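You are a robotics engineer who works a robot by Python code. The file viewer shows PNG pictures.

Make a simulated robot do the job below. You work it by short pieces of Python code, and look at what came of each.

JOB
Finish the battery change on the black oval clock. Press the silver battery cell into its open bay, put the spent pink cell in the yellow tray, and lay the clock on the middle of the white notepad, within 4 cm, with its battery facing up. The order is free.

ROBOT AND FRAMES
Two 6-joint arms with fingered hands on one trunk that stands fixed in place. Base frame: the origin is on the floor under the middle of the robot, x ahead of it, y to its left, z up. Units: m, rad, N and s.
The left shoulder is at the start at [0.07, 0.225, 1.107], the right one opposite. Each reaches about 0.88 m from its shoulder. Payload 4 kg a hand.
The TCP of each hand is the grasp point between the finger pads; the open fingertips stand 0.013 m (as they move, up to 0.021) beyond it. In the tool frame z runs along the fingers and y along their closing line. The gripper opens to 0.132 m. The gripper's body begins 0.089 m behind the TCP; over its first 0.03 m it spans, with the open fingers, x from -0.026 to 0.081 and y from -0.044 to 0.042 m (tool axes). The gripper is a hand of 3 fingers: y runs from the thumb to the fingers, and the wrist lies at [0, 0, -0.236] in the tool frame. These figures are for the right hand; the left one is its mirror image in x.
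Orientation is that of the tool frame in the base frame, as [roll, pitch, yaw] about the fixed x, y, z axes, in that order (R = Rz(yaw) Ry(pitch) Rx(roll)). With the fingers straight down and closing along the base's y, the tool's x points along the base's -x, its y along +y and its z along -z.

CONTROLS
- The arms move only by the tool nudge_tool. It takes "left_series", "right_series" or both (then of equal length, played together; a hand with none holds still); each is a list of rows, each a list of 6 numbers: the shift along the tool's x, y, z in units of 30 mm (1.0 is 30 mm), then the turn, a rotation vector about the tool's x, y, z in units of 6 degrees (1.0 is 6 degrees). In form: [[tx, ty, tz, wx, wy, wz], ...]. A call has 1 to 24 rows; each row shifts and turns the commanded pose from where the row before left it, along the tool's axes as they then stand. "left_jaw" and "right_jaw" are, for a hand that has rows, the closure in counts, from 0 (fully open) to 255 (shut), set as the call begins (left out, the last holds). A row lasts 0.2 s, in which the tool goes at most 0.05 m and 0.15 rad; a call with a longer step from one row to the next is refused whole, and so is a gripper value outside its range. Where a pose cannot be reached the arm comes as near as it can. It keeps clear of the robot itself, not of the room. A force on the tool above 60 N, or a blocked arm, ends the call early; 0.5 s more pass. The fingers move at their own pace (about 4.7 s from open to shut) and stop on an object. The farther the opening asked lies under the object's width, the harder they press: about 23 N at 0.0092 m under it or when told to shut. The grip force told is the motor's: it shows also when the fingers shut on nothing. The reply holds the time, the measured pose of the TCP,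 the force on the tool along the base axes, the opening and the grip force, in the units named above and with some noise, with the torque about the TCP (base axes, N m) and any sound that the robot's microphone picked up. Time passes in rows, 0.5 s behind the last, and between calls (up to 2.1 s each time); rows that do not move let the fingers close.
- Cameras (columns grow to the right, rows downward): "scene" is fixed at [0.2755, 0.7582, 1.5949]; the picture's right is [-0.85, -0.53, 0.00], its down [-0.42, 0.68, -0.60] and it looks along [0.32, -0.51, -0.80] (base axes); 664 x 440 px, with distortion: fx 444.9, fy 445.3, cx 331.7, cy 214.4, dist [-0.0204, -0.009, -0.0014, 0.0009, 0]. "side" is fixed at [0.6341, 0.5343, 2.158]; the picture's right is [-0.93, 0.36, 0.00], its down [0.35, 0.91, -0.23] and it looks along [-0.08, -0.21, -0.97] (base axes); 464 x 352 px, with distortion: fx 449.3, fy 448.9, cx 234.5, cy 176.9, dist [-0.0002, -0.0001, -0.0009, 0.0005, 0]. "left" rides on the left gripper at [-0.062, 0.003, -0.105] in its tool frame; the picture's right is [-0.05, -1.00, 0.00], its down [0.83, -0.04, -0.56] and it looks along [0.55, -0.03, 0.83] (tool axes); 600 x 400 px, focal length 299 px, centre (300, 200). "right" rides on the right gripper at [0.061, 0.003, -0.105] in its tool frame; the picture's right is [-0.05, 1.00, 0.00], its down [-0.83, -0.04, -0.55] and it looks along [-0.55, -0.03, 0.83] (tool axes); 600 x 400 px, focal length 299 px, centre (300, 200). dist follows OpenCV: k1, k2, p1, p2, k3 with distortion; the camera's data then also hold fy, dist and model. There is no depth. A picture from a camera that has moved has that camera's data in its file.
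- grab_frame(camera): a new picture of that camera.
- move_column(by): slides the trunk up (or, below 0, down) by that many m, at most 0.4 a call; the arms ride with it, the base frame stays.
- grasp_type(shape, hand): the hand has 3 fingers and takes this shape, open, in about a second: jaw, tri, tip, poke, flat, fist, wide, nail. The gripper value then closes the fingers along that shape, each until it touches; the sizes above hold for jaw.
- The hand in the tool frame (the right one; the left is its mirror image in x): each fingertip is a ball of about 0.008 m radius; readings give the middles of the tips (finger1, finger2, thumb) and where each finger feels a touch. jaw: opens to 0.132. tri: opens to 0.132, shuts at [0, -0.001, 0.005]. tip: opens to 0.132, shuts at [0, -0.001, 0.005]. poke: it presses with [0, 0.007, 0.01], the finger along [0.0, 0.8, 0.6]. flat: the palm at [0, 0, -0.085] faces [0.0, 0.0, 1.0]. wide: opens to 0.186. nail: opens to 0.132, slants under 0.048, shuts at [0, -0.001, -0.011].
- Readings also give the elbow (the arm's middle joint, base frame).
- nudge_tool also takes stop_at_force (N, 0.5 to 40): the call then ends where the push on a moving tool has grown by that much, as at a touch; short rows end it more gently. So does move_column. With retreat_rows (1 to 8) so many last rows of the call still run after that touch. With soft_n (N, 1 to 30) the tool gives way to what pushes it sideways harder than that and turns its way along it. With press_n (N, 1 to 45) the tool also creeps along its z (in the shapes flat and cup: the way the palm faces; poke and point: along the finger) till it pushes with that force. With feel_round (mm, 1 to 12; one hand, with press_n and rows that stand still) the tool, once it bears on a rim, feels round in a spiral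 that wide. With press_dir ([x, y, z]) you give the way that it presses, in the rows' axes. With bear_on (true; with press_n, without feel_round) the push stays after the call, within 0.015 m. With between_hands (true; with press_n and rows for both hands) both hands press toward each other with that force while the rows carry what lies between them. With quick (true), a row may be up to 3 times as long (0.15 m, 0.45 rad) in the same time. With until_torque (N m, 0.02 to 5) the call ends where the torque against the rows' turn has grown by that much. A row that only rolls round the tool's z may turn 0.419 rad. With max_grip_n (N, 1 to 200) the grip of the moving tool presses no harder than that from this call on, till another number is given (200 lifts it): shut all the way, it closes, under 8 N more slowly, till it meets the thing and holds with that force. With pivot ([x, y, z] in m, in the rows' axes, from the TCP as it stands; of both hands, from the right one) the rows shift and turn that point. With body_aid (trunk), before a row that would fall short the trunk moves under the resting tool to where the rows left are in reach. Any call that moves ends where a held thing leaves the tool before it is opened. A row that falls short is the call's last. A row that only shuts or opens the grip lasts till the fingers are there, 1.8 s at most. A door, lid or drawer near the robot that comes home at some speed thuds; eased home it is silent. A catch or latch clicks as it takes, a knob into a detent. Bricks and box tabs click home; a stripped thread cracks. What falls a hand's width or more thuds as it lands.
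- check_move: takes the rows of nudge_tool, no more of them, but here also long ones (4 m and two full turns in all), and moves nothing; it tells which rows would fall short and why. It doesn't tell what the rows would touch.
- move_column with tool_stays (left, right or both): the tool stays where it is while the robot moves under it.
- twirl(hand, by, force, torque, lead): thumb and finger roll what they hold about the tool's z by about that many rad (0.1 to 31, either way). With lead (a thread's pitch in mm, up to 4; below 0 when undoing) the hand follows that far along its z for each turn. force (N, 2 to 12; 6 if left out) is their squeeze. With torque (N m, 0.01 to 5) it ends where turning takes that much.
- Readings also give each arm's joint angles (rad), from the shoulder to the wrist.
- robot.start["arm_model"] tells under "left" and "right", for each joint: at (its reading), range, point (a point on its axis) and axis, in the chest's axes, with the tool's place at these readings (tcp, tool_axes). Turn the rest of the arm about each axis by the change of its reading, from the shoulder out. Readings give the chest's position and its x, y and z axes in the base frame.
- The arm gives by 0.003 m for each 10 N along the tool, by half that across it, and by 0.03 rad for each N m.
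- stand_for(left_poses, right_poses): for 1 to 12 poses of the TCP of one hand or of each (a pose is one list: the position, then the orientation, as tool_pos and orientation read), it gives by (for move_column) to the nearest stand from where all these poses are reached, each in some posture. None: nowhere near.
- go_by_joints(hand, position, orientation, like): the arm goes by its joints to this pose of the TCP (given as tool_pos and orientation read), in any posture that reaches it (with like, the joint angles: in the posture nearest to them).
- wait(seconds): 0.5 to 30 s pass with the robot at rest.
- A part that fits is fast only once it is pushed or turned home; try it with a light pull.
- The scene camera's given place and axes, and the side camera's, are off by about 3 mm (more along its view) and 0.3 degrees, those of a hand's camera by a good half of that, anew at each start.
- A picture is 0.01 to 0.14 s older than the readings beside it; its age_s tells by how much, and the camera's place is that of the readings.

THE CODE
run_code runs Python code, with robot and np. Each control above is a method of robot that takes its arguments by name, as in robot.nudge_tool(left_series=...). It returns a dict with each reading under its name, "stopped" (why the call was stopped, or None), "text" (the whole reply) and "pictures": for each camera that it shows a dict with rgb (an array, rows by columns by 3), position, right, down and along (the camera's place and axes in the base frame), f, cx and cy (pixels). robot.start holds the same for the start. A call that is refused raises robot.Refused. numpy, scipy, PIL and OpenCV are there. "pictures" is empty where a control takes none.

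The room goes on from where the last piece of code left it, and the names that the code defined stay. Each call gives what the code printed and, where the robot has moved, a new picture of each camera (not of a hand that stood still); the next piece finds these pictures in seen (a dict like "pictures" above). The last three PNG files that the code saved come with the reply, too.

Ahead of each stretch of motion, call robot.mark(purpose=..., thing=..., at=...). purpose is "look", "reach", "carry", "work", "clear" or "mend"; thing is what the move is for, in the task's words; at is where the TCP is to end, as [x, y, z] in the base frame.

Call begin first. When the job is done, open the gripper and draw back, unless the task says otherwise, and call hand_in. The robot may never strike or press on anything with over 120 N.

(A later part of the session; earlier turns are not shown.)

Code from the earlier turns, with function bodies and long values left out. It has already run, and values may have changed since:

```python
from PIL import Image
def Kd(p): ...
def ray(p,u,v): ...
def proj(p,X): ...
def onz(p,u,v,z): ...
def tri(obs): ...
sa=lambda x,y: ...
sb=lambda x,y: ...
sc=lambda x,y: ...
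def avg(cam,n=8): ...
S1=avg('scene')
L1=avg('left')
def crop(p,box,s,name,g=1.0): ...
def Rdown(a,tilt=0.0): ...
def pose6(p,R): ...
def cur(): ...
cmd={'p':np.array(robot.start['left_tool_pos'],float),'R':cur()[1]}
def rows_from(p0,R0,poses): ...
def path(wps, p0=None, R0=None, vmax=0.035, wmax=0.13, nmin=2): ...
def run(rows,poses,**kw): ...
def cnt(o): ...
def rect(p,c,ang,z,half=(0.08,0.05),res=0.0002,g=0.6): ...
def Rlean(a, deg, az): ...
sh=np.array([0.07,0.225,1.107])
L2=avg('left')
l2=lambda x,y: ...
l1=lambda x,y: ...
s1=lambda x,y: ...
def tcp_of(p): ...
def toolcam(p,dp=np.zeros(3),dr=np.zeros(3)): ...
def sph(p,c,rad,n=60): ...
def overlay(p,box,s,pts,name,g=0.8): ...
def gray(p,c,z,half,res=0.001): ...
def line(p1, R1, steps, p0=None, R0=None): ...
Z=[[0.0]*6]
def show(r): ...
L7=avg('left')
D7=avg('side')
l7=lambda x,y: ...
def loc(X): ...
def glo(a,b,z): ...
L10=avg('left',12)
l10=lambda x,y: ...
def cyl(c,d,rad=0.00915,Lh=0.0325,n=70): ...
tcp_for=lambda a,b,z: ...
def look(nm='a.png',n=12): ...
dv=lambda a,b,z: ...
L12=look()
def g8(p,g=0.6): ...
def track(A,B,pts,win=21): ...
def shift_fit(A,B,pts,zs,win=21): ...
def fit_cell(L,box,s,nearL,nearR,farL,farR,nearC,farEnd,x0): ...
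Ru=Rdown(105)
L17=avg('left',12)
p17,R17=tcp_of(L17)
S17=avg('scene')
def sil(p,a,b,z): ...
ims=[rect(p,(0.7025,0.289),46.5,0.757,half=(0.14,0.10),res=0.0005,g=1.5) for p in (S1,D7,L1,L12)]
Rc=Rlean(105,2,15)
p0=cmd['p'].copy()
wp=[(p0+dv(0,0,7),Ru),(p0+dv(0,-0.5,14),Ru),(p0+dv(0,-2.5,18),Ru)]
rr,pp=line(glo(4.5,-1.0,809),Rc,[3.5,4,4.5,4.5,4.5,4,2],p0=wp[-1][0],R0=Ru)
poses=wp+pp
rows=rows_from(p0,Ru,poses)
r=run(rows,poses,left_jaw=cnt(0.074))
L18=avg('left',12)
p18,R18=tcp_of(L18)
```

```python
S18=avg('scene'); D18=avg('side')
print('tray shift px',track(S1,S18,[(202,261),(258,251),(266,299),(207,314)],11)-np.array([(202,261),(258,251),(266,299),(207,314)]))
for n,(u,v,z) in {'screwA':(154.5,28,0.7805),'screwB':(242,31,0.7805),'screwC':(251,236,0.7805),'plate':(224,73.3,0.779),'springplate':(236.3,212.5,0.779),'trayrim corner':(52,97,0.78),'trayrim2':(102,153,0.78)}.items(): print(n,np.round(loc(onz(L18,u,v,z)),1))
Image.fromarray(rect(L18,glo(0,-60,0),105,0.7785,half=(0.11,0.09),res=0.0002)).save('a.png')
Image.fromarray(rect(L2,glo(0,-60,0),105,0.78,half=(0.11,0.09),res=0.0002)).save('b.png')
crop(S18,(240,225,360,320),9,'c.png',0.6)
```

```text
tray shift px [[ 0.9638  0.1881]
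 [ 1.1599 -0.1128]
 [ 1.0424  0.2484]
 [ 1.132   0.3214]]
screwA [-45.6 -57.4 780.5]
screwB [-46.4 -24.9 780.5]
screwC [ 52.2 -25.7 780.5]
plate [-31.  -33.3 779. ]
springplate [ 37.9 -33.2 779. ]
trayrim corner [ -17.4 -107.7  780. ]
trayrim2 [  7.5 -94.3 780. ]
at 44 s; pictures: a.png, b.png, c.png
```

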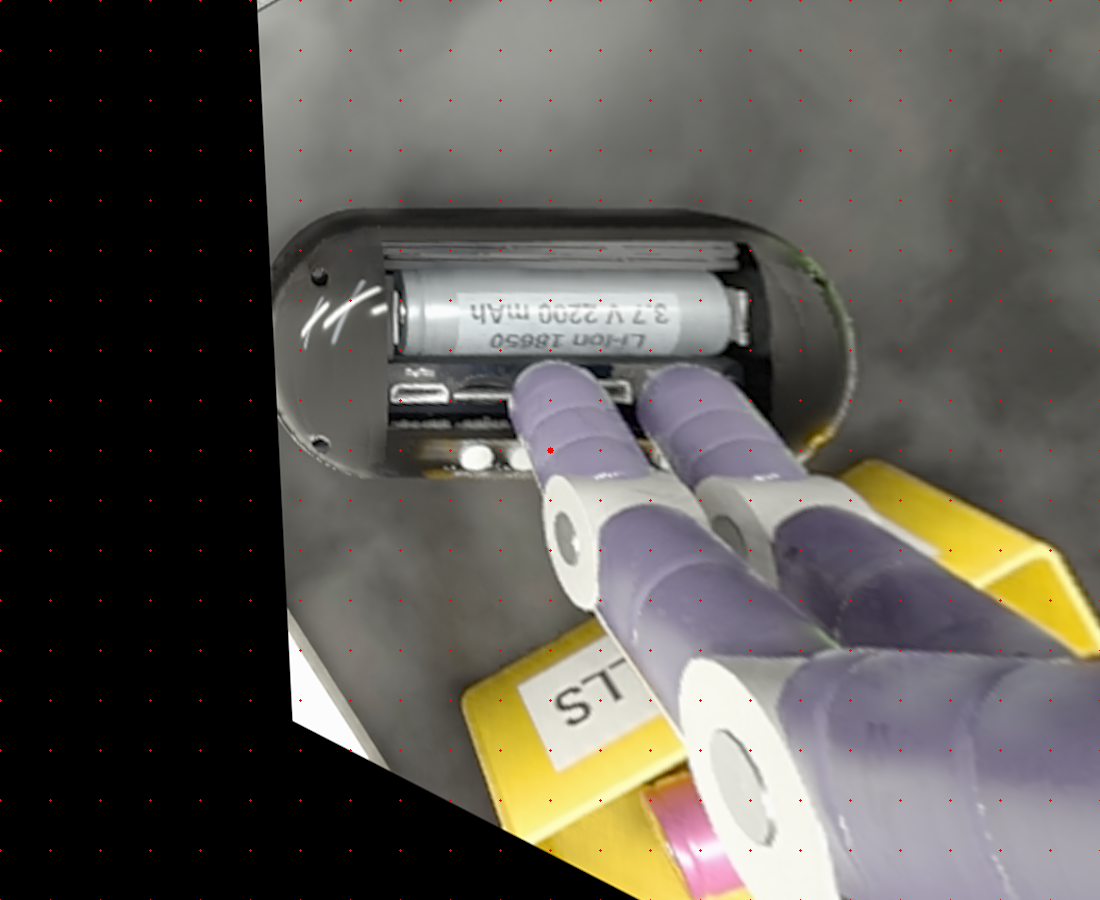

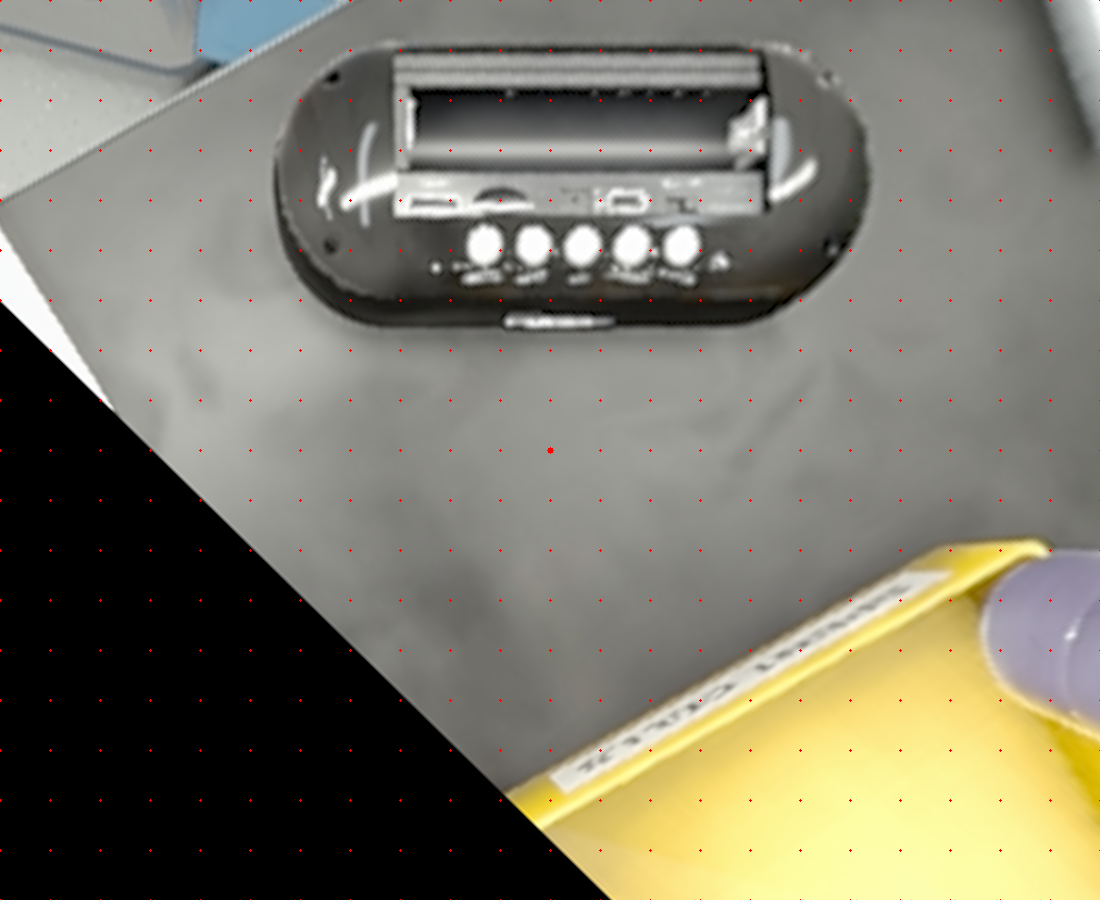

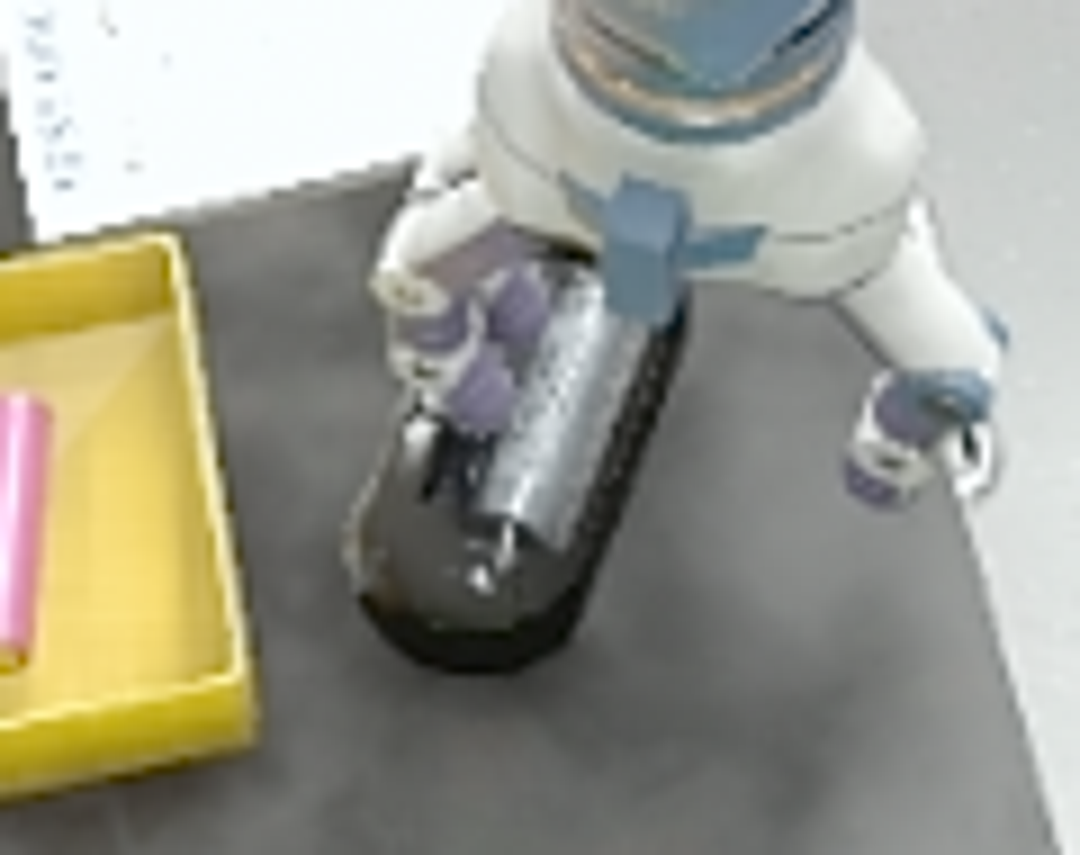

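```python
robot.mark(purpose="mend",thing="black oval clock",at=[float(x) for x in glo(2.8,-40.8,803)])
cmd['p']=(p18+np.array(r['left_tool_pos']))/2; cmd['R']=Rlean(105,2.6,15); Rc=cmd['R']
rows,poses=path([(cmd['p']+dv(0,-1,10),Rc),(glo(3.6,-22,814),Rc),(glo(2.8,-39,810),Rc),(glo(2.8,-40.8,803),Rc)],vmax=0.012)
print(len(rows))
r=run(rows,poses); show(r)
L19=avg('left',8); p19,R19=tcp_of(L19); print(loc(p19),loc(r['left_tool_pos']))
Image.fromarray(rect(L19,glo(3,-41,0),105,0.7785,half=(0.07,0.055),res=0.000125)).save('b.png')
```

```text
7
stopped: None
t: 45.2
left_tool_pos: [0.5827, 0.3976, 0.8016]
left_orientation: [3.098, 0.0, 1.83]
left_force: [0.1, 0.2, -0.5]
left_wrist_torque: [-0.02, -0.01, 0.0]
left_opening: 0.0756
left_grasp_force: 0.0
left_fingertips: [[-0.0121, 0.045, 0.0044], [0.0119, 0.0451, 0.0046], [0.0001, -0.0456, 0.0044]]
left_joint angles: [2.234, 0.459, 0.0, 1.471, -0.424, -0.695, 0.206]
left joints allow a turn about the tool's z of: [3.142, -2.793]
[  2.5734 -41.6044 799.9067] [  1.8955 -41.6084 801.6   ]
at 45 s; pictures: scene, left, side, b.png
```

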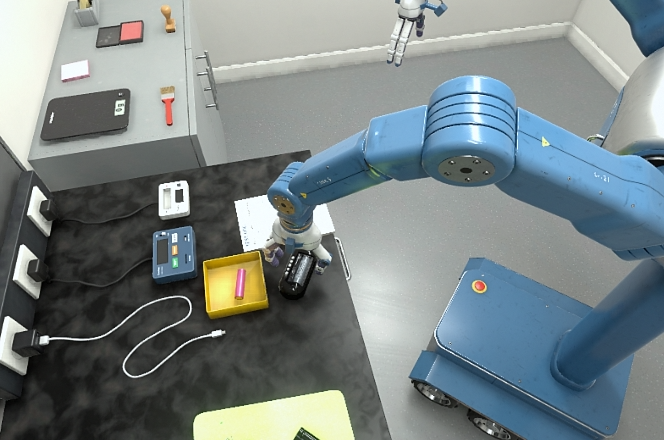

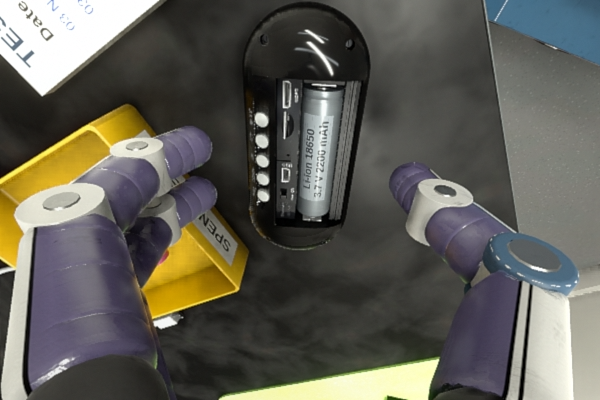

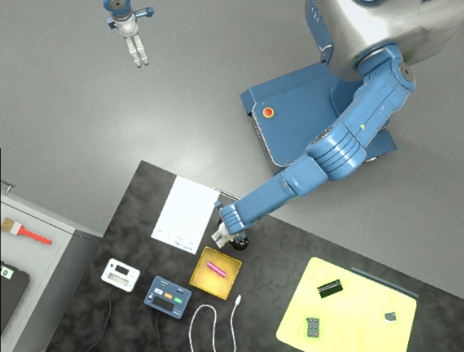

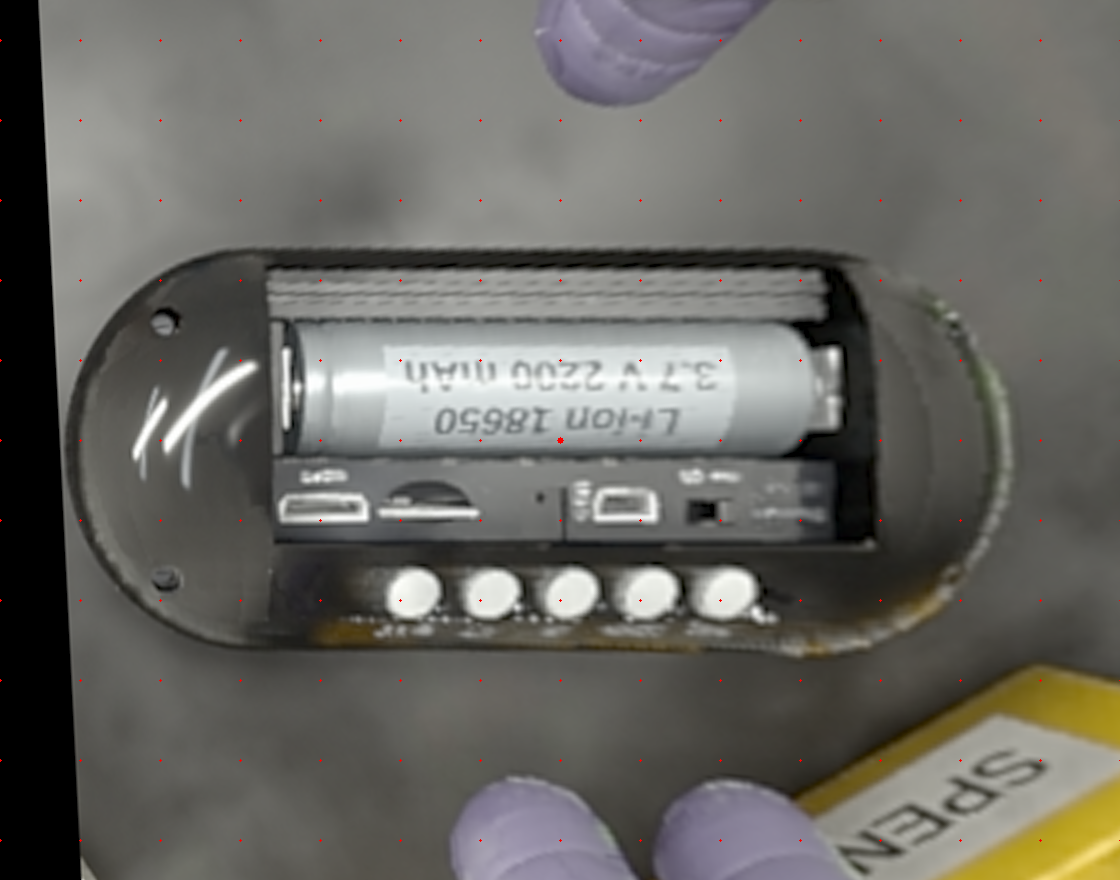

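```python
robot.mark(purpose="reach",thing="black oval clock",at=[float(x) for x in glo(2.6,-41.8,774.5)])
rows,poses=line(cmd['p']+dv(0,-0.3,-26),Rc,[6,9,7,4])
r=run(rows,poses); show(r)
if r['stopped'] is None and 'left_touch' not in r:
    r=run(Z*2,[],left_jaw=255,max_grip_n=12); show(r)
L20=avg('left',6); p20,R20=tcp_of(L20); print(loc(p20),loc(r['left_tool_pos']))
```

```text
stopped: None
t: 46.3
left_tool_pos: [0.5825, 0.3968, 0.7759]
left_orientation: [3.098, 0.0, 1.83]
left_force: [-0.1, 0.4, 0.0]
left_wrist_torque: [0.02, 0.02, -0.02]
left_opening: 0.0756
left_grasp_force: 0.2
left_fingertips: [[-0.0121, 0.045, 0.0044], [0.0119, 0.0451, 0.0046], [0.0001, -0.0456, 0.0044]]
left_joint angles: [2.171, 0.449, 0.0, 1.452, -0.398, -0.646, 0.192]
left joints allow a turn about the tool's z of: [3.142, -2.793]
stopped: None
t: 48.1
left_tool_pos: [0.5822, 0.3967, 0.7761]
left_orientation: [3.098, 0.0, 1.83]
left_force: [0.1, -0.2, 0.8]
left_mean force: [-0.01, -0.01, 0.0]
left_wrist_torque: [-0.01, -0.01, -0.02]
left_opening: 0.0499
left_grasp_force: 11.7
left_fingertips: [[-0.0119, 0.0334, 0.0047], [0.0121, 0.0329, 0.0048], [-0.0002, -0.0337, 0.0041]]
left_touch: [[-0.0122, 0.0267, 0.0059], [0.0113, 0.0268, 0.0065], [-0.0001, -0.0279, 0.0055]]
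left_joint angles: [2.173, 0.449, 0.0, 1.454, -0.4, -0.646, 0.192]
left joints allow a turn about the tool's z of: [3.142, -2.793]
[  2.0226 -41.7593 777.4129] [  1.1556 -40.8925 776.1   ]
at 48 s; pictures: scene, left, side
```

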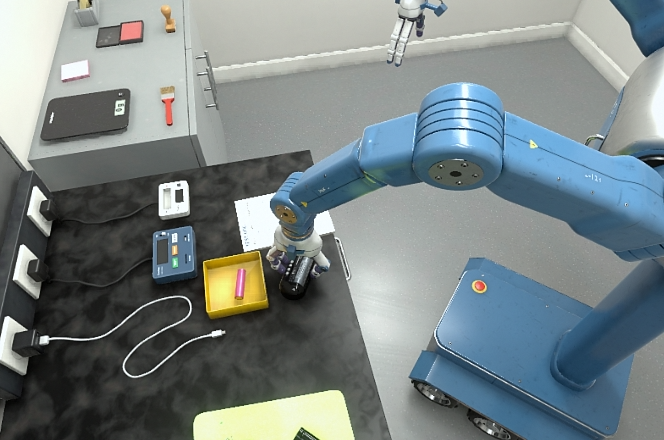

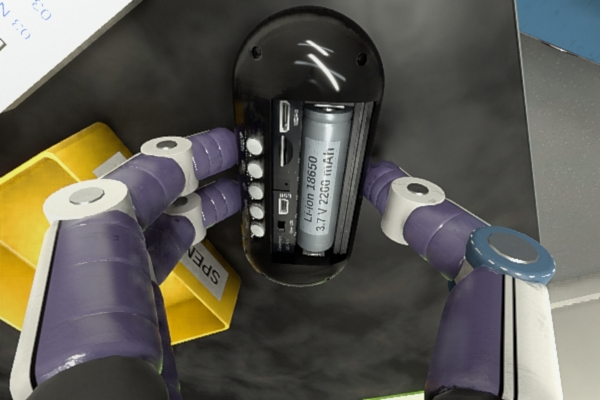

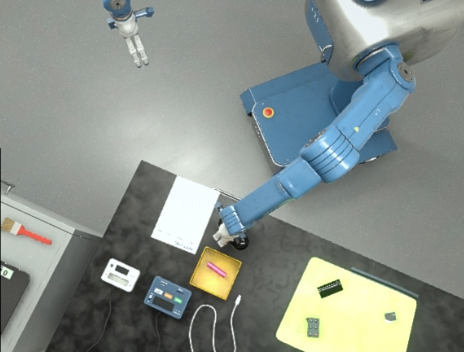

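```python
robot.mark(purpose="carry",thing="black oval clock",at=[0.700,0.290,0.783])
rows,poses=path([(cmd['p']+np.array([0.002,-0.004,0.025]),Rc),([0.64,0.342,0.822],Rc),([0.695,0.294,0.808],Rc),([0.699,0.290,0.793],Rc)],vmax=0.02)
print(len(rows),robot.check_move(left_series=rows)['text'])
r=run(rows,poses); show(r)
L21=avg('left',6)
```

```text
12 every row is in reach
left fingertips at the last pose, as now bent (base frame): [[0.734, 0.287, 0.789], [0.728, 0.31, 0.789], [0.666, 0.281, 0.787]]
stopped: None
t: 51.0
left_tool_pos: [0.699, 0.2904, 0.7912]
left_orientation: [3.101, -0.002, 1.829]
left_force: [0.1, -0.7, -2.0]
left_wrist_torque: [-0.01, 0.03, -0.01]
left_opening: 0.0499
left_grasp_force: 12.9
left_fingertips: [[-0.0119, 0.0334, 0.0047], [0.0121, 0.0329, 0.0048], [-0.0002, -0.0337, 0.0041]]
left_touch: [[-0.0125, 0.0269, 0.0062], [0.0107, 0.028, 0.0077], [-0.0003, -0.0281, 0.0059]]
left_joint angles: [1.888, 0.113, 0.0, 0.857, -0.049, -0.972, 0.178]
left joints allow a turn about the tool's z of: [3.142, -2.793]
at 51 s; pictures: scene, left, side
```

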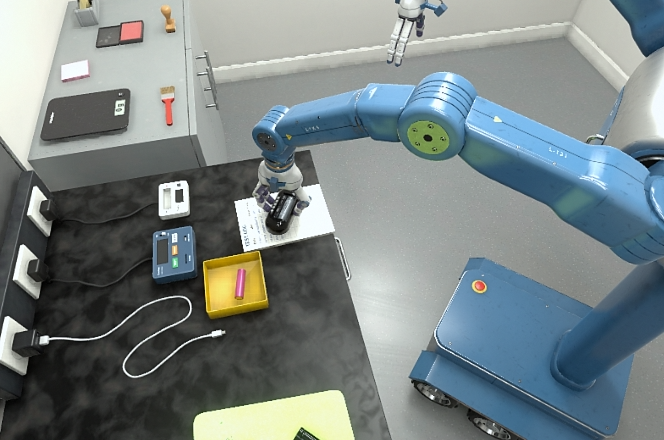

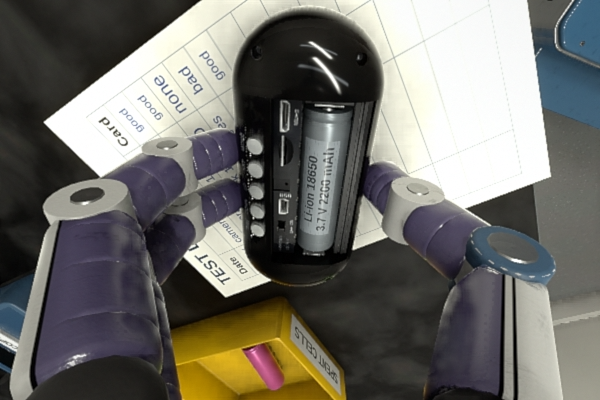

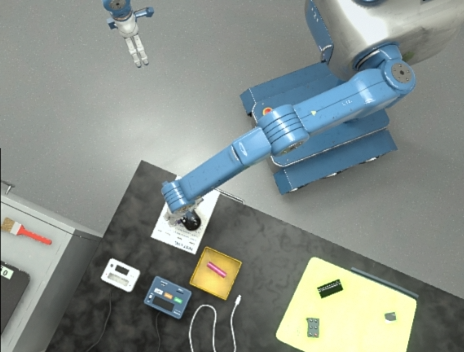

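```python
rows,poses=line(cmd['p']+dv(0,0,-12),Rc,[2.5,2.5,1.5,1.2,1.1,1.1,1.1,1])
r=run(rows,poses,stop_at_force=2.5); show(r)
if r['stopped'] is not None and r['left_tool_pos'][2]<0.787:
    robot.mark(purpose="clear",thing="black oval clock",at=[0.66,0.25,0.92])
    r=run(Z*2,[],left_jaw=cnt(0.076)); show(r)
```

```text
stopped: stopped in row 6 (left hand): the force on the tool changed by as much as was asked; the commanded pose now lies on the row's line, as far along as the tool got
t: 52.7
left_tool_pos: [0.6992, 0.2897, 0.7842]
left_orientation: [3.1, -0.001, 1.832]
left_force: [-0.2, 0.5, -1.7]
left_wrist_torque: [-0.04, -0.02, 0.03]
left_opening: 0.0499
left_grasp_force: 12.2
left_fingertips: [[-0.0119, 0.0334, 0.0047], [0.0121, 0.0329, 0.0048], [-0.0002, -0.0337, 0.0041]]
left_touch: [[-0.0126, 0.0269, 0.0058], [0.0121, 0.0268, 0.0074], [-0.0002, -0.0288, 0.0059]]
left_joint angles: [1.878, 0.115, 0.0, 0.855, -0.049, -0.96, 0.176]
left joints allow a turn about the tool's z of: [3.142, -2.793]
stopped in row 6 (left hand): the force on the tool changed by as much as was asked; the commanded pose now lies on the row's line, as far along as the tool got
stopped: None
t: 54.1
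left_tool_pos: [0.6973, 0.2902, 0.7828]
left_orientation: [3.104, -0.002, 1.833]
left_force: [0.4, 0.7, 0.0]
left_mean force: [0.24, 0.18, 0.17]
left_wrist_torque: [0.01, 0.0, 0.01]
left_opening: 0.0748
left_grasp_force: 0.0
left_fingertips: [[-0.0121, 0.0454, 0.005], [0.0119, 0.0455, 0.0044], [0.0002, -0.0466, 0.0039]]
left_joint angles: [1.88, 0.113, 0.0, 0.864, -0.049, -0.955, 0.178]
left joints allow a turn about the tool's z of: [3.142, -2.793]
at 54 s; pictures: scene, left, side
```

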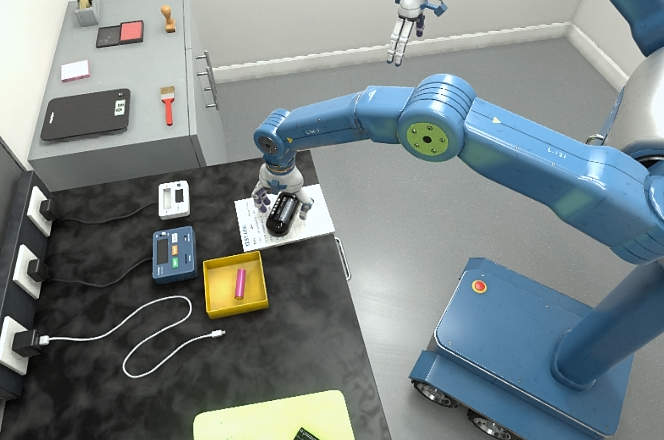

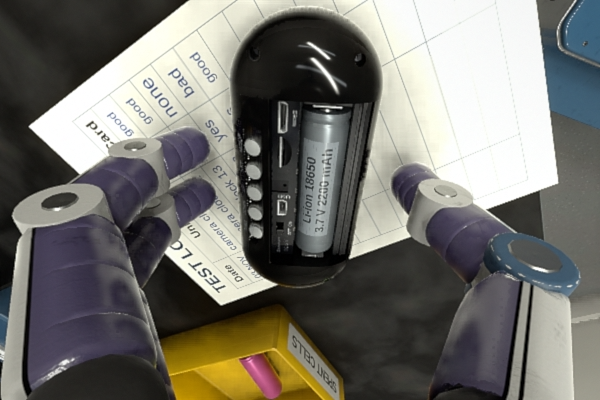

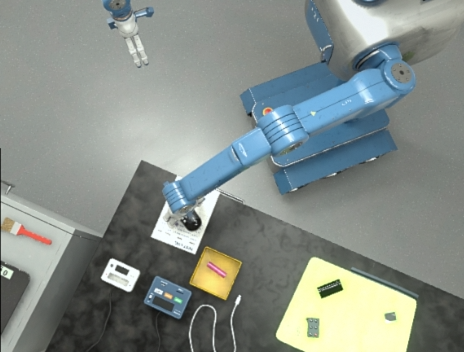

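```python
p0=cmd['p'].copy()
rows,poses=path([(p0+np.array([-0.001,0,0.055]),Rc),([0.66,0.25,0.92],Rc)],vmax=0.025)
print(len(rows),robot.check_move(left_series=rows)['text'])
r=run(rows,poses,left_jaw=0); show(r)
L22=avg('left',8);S22=avg('scene');D22=avg('side')
ims=[rect(p,(0.701,0.2895),47.5,z,half=(0.14,0.10),res=0.0005,g=0.8) for z in (0.757,0.78) for p in (L22,S22,D22)]
Image.fromarray(np.vstack([np.hstack(ims[:3]),np.hstack(ims[3:])])).save('a.png')
Image.fromarray(np.dstack([g8(S1),g8(S22),g8(S22)])).resize((1328,880),Image.BICUBIC).save('b.png')
u,v=proj(L22,[0.699,0.29,0.785])[0].astype(int); crop(L22,(u-70,v-90,u+70,v+80),7,'c.png',0.6)
```

```text
7 every row is in reach
left fingertips at the last pose, as now bent (base frame): [[0.707, 0.25, 0.918], [0.701, 0.274, 0.918], [0.614, 0.238, 0.914]]
stopped: None
t: 55.9
left_tool_pos: [0.6582, 0.2489, 0.9216]
left_orientation: [3.095, -0.002, 1.829]
left_force: [-1.1, 0.3, 0.4]
left_wrist_torque: [-0.01, -0.05, 0.02]
left_opening: 0.1312
left_grasp_force: 0.1
left_fingertips: [[-0.0126, 0.0743, 0.0046], [0.0122, 0.0737, 0.0054], [0.0002, -0.0749, 0.004]]
left_joint angles: [2.285, 0.044, 0.0, 1.211, -0.047, -1.011, 0.25]
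left joints allow a turn about the tool's z of: [3.142, -2.618]
at 56 s; pictures: scene, left, side, a.png, b.png, c.png
```

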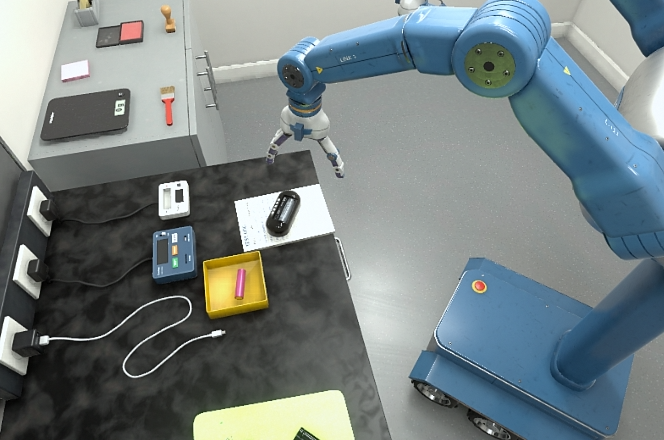

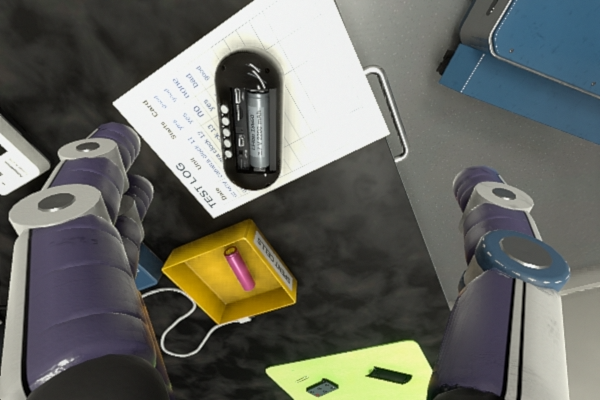

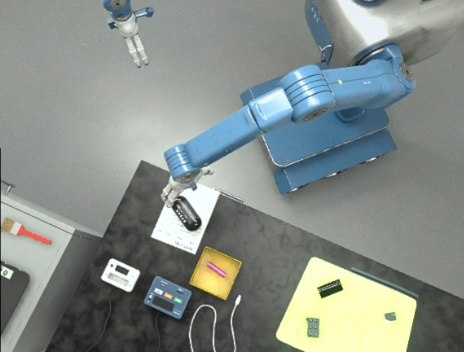

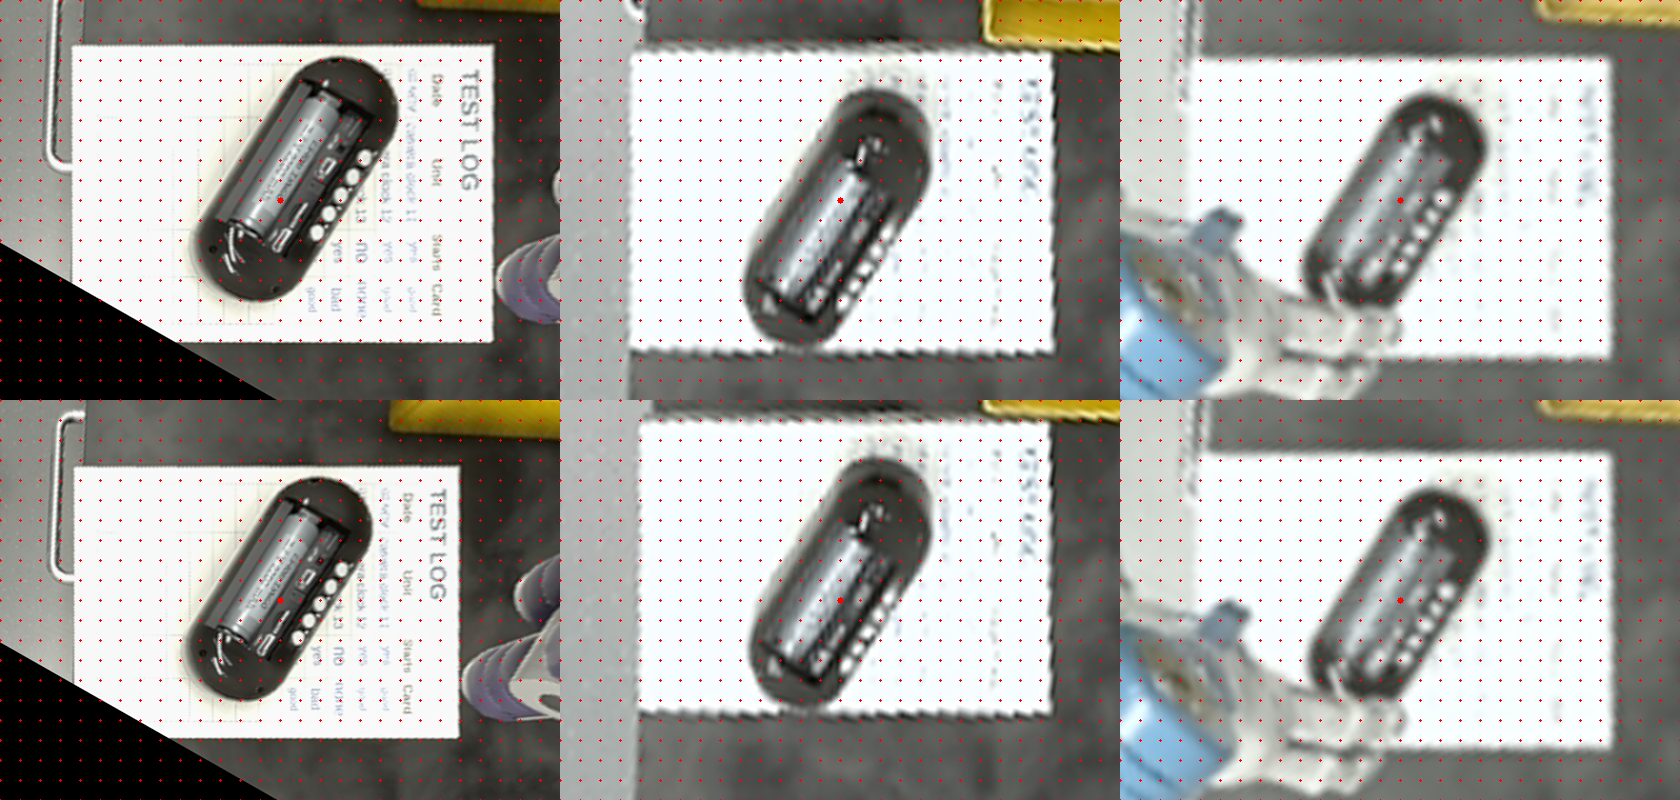

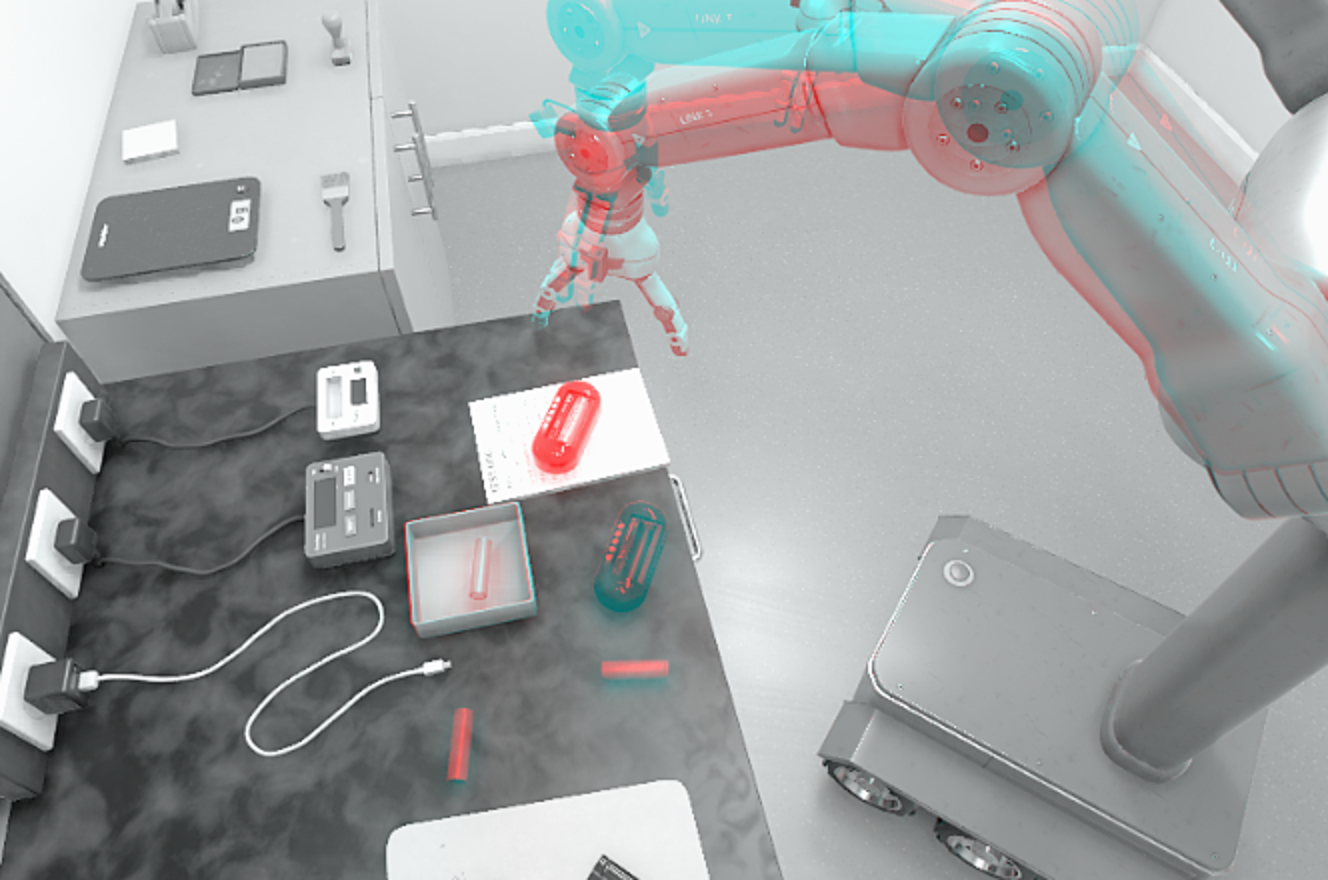

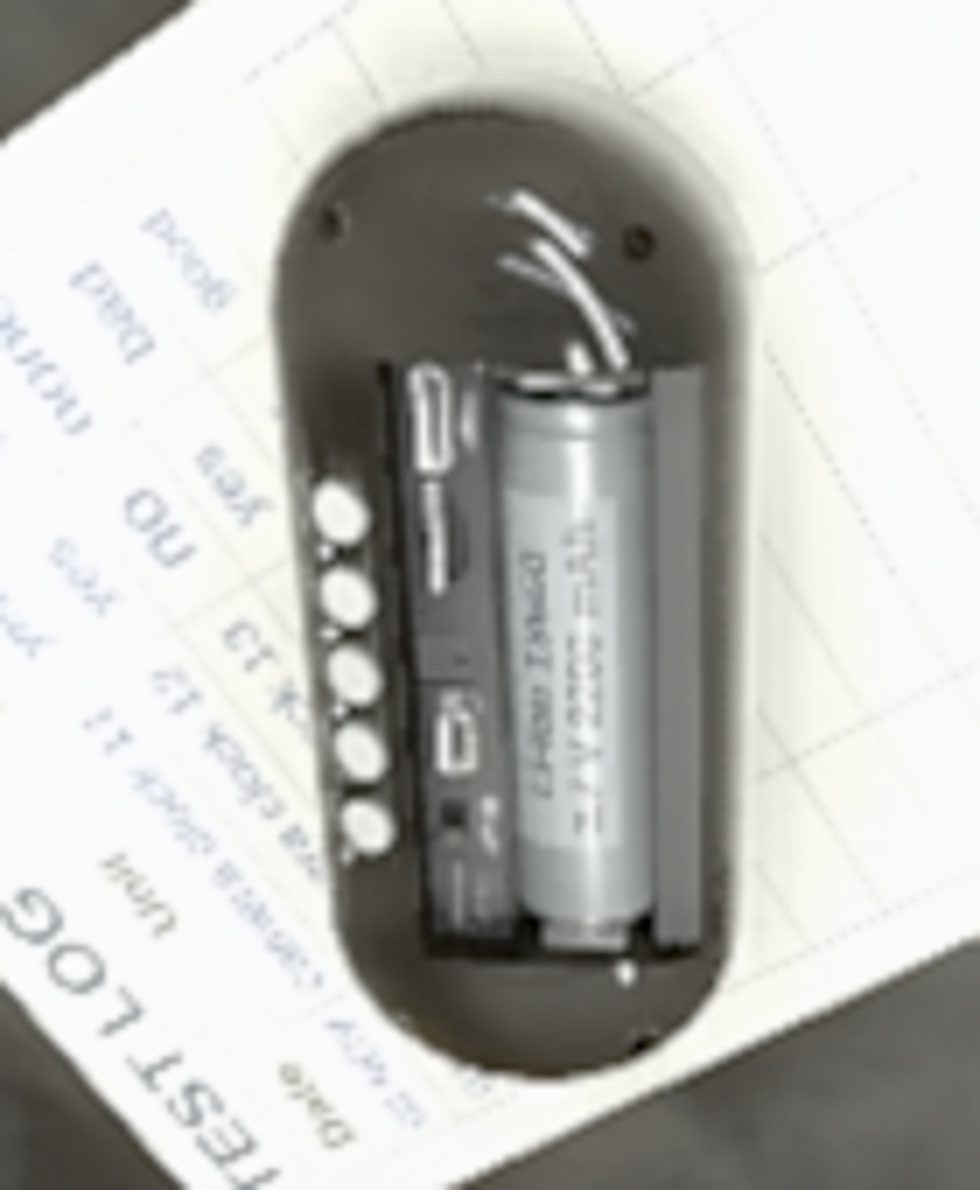

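Request:
hand_in()

```text
Handed in.
```

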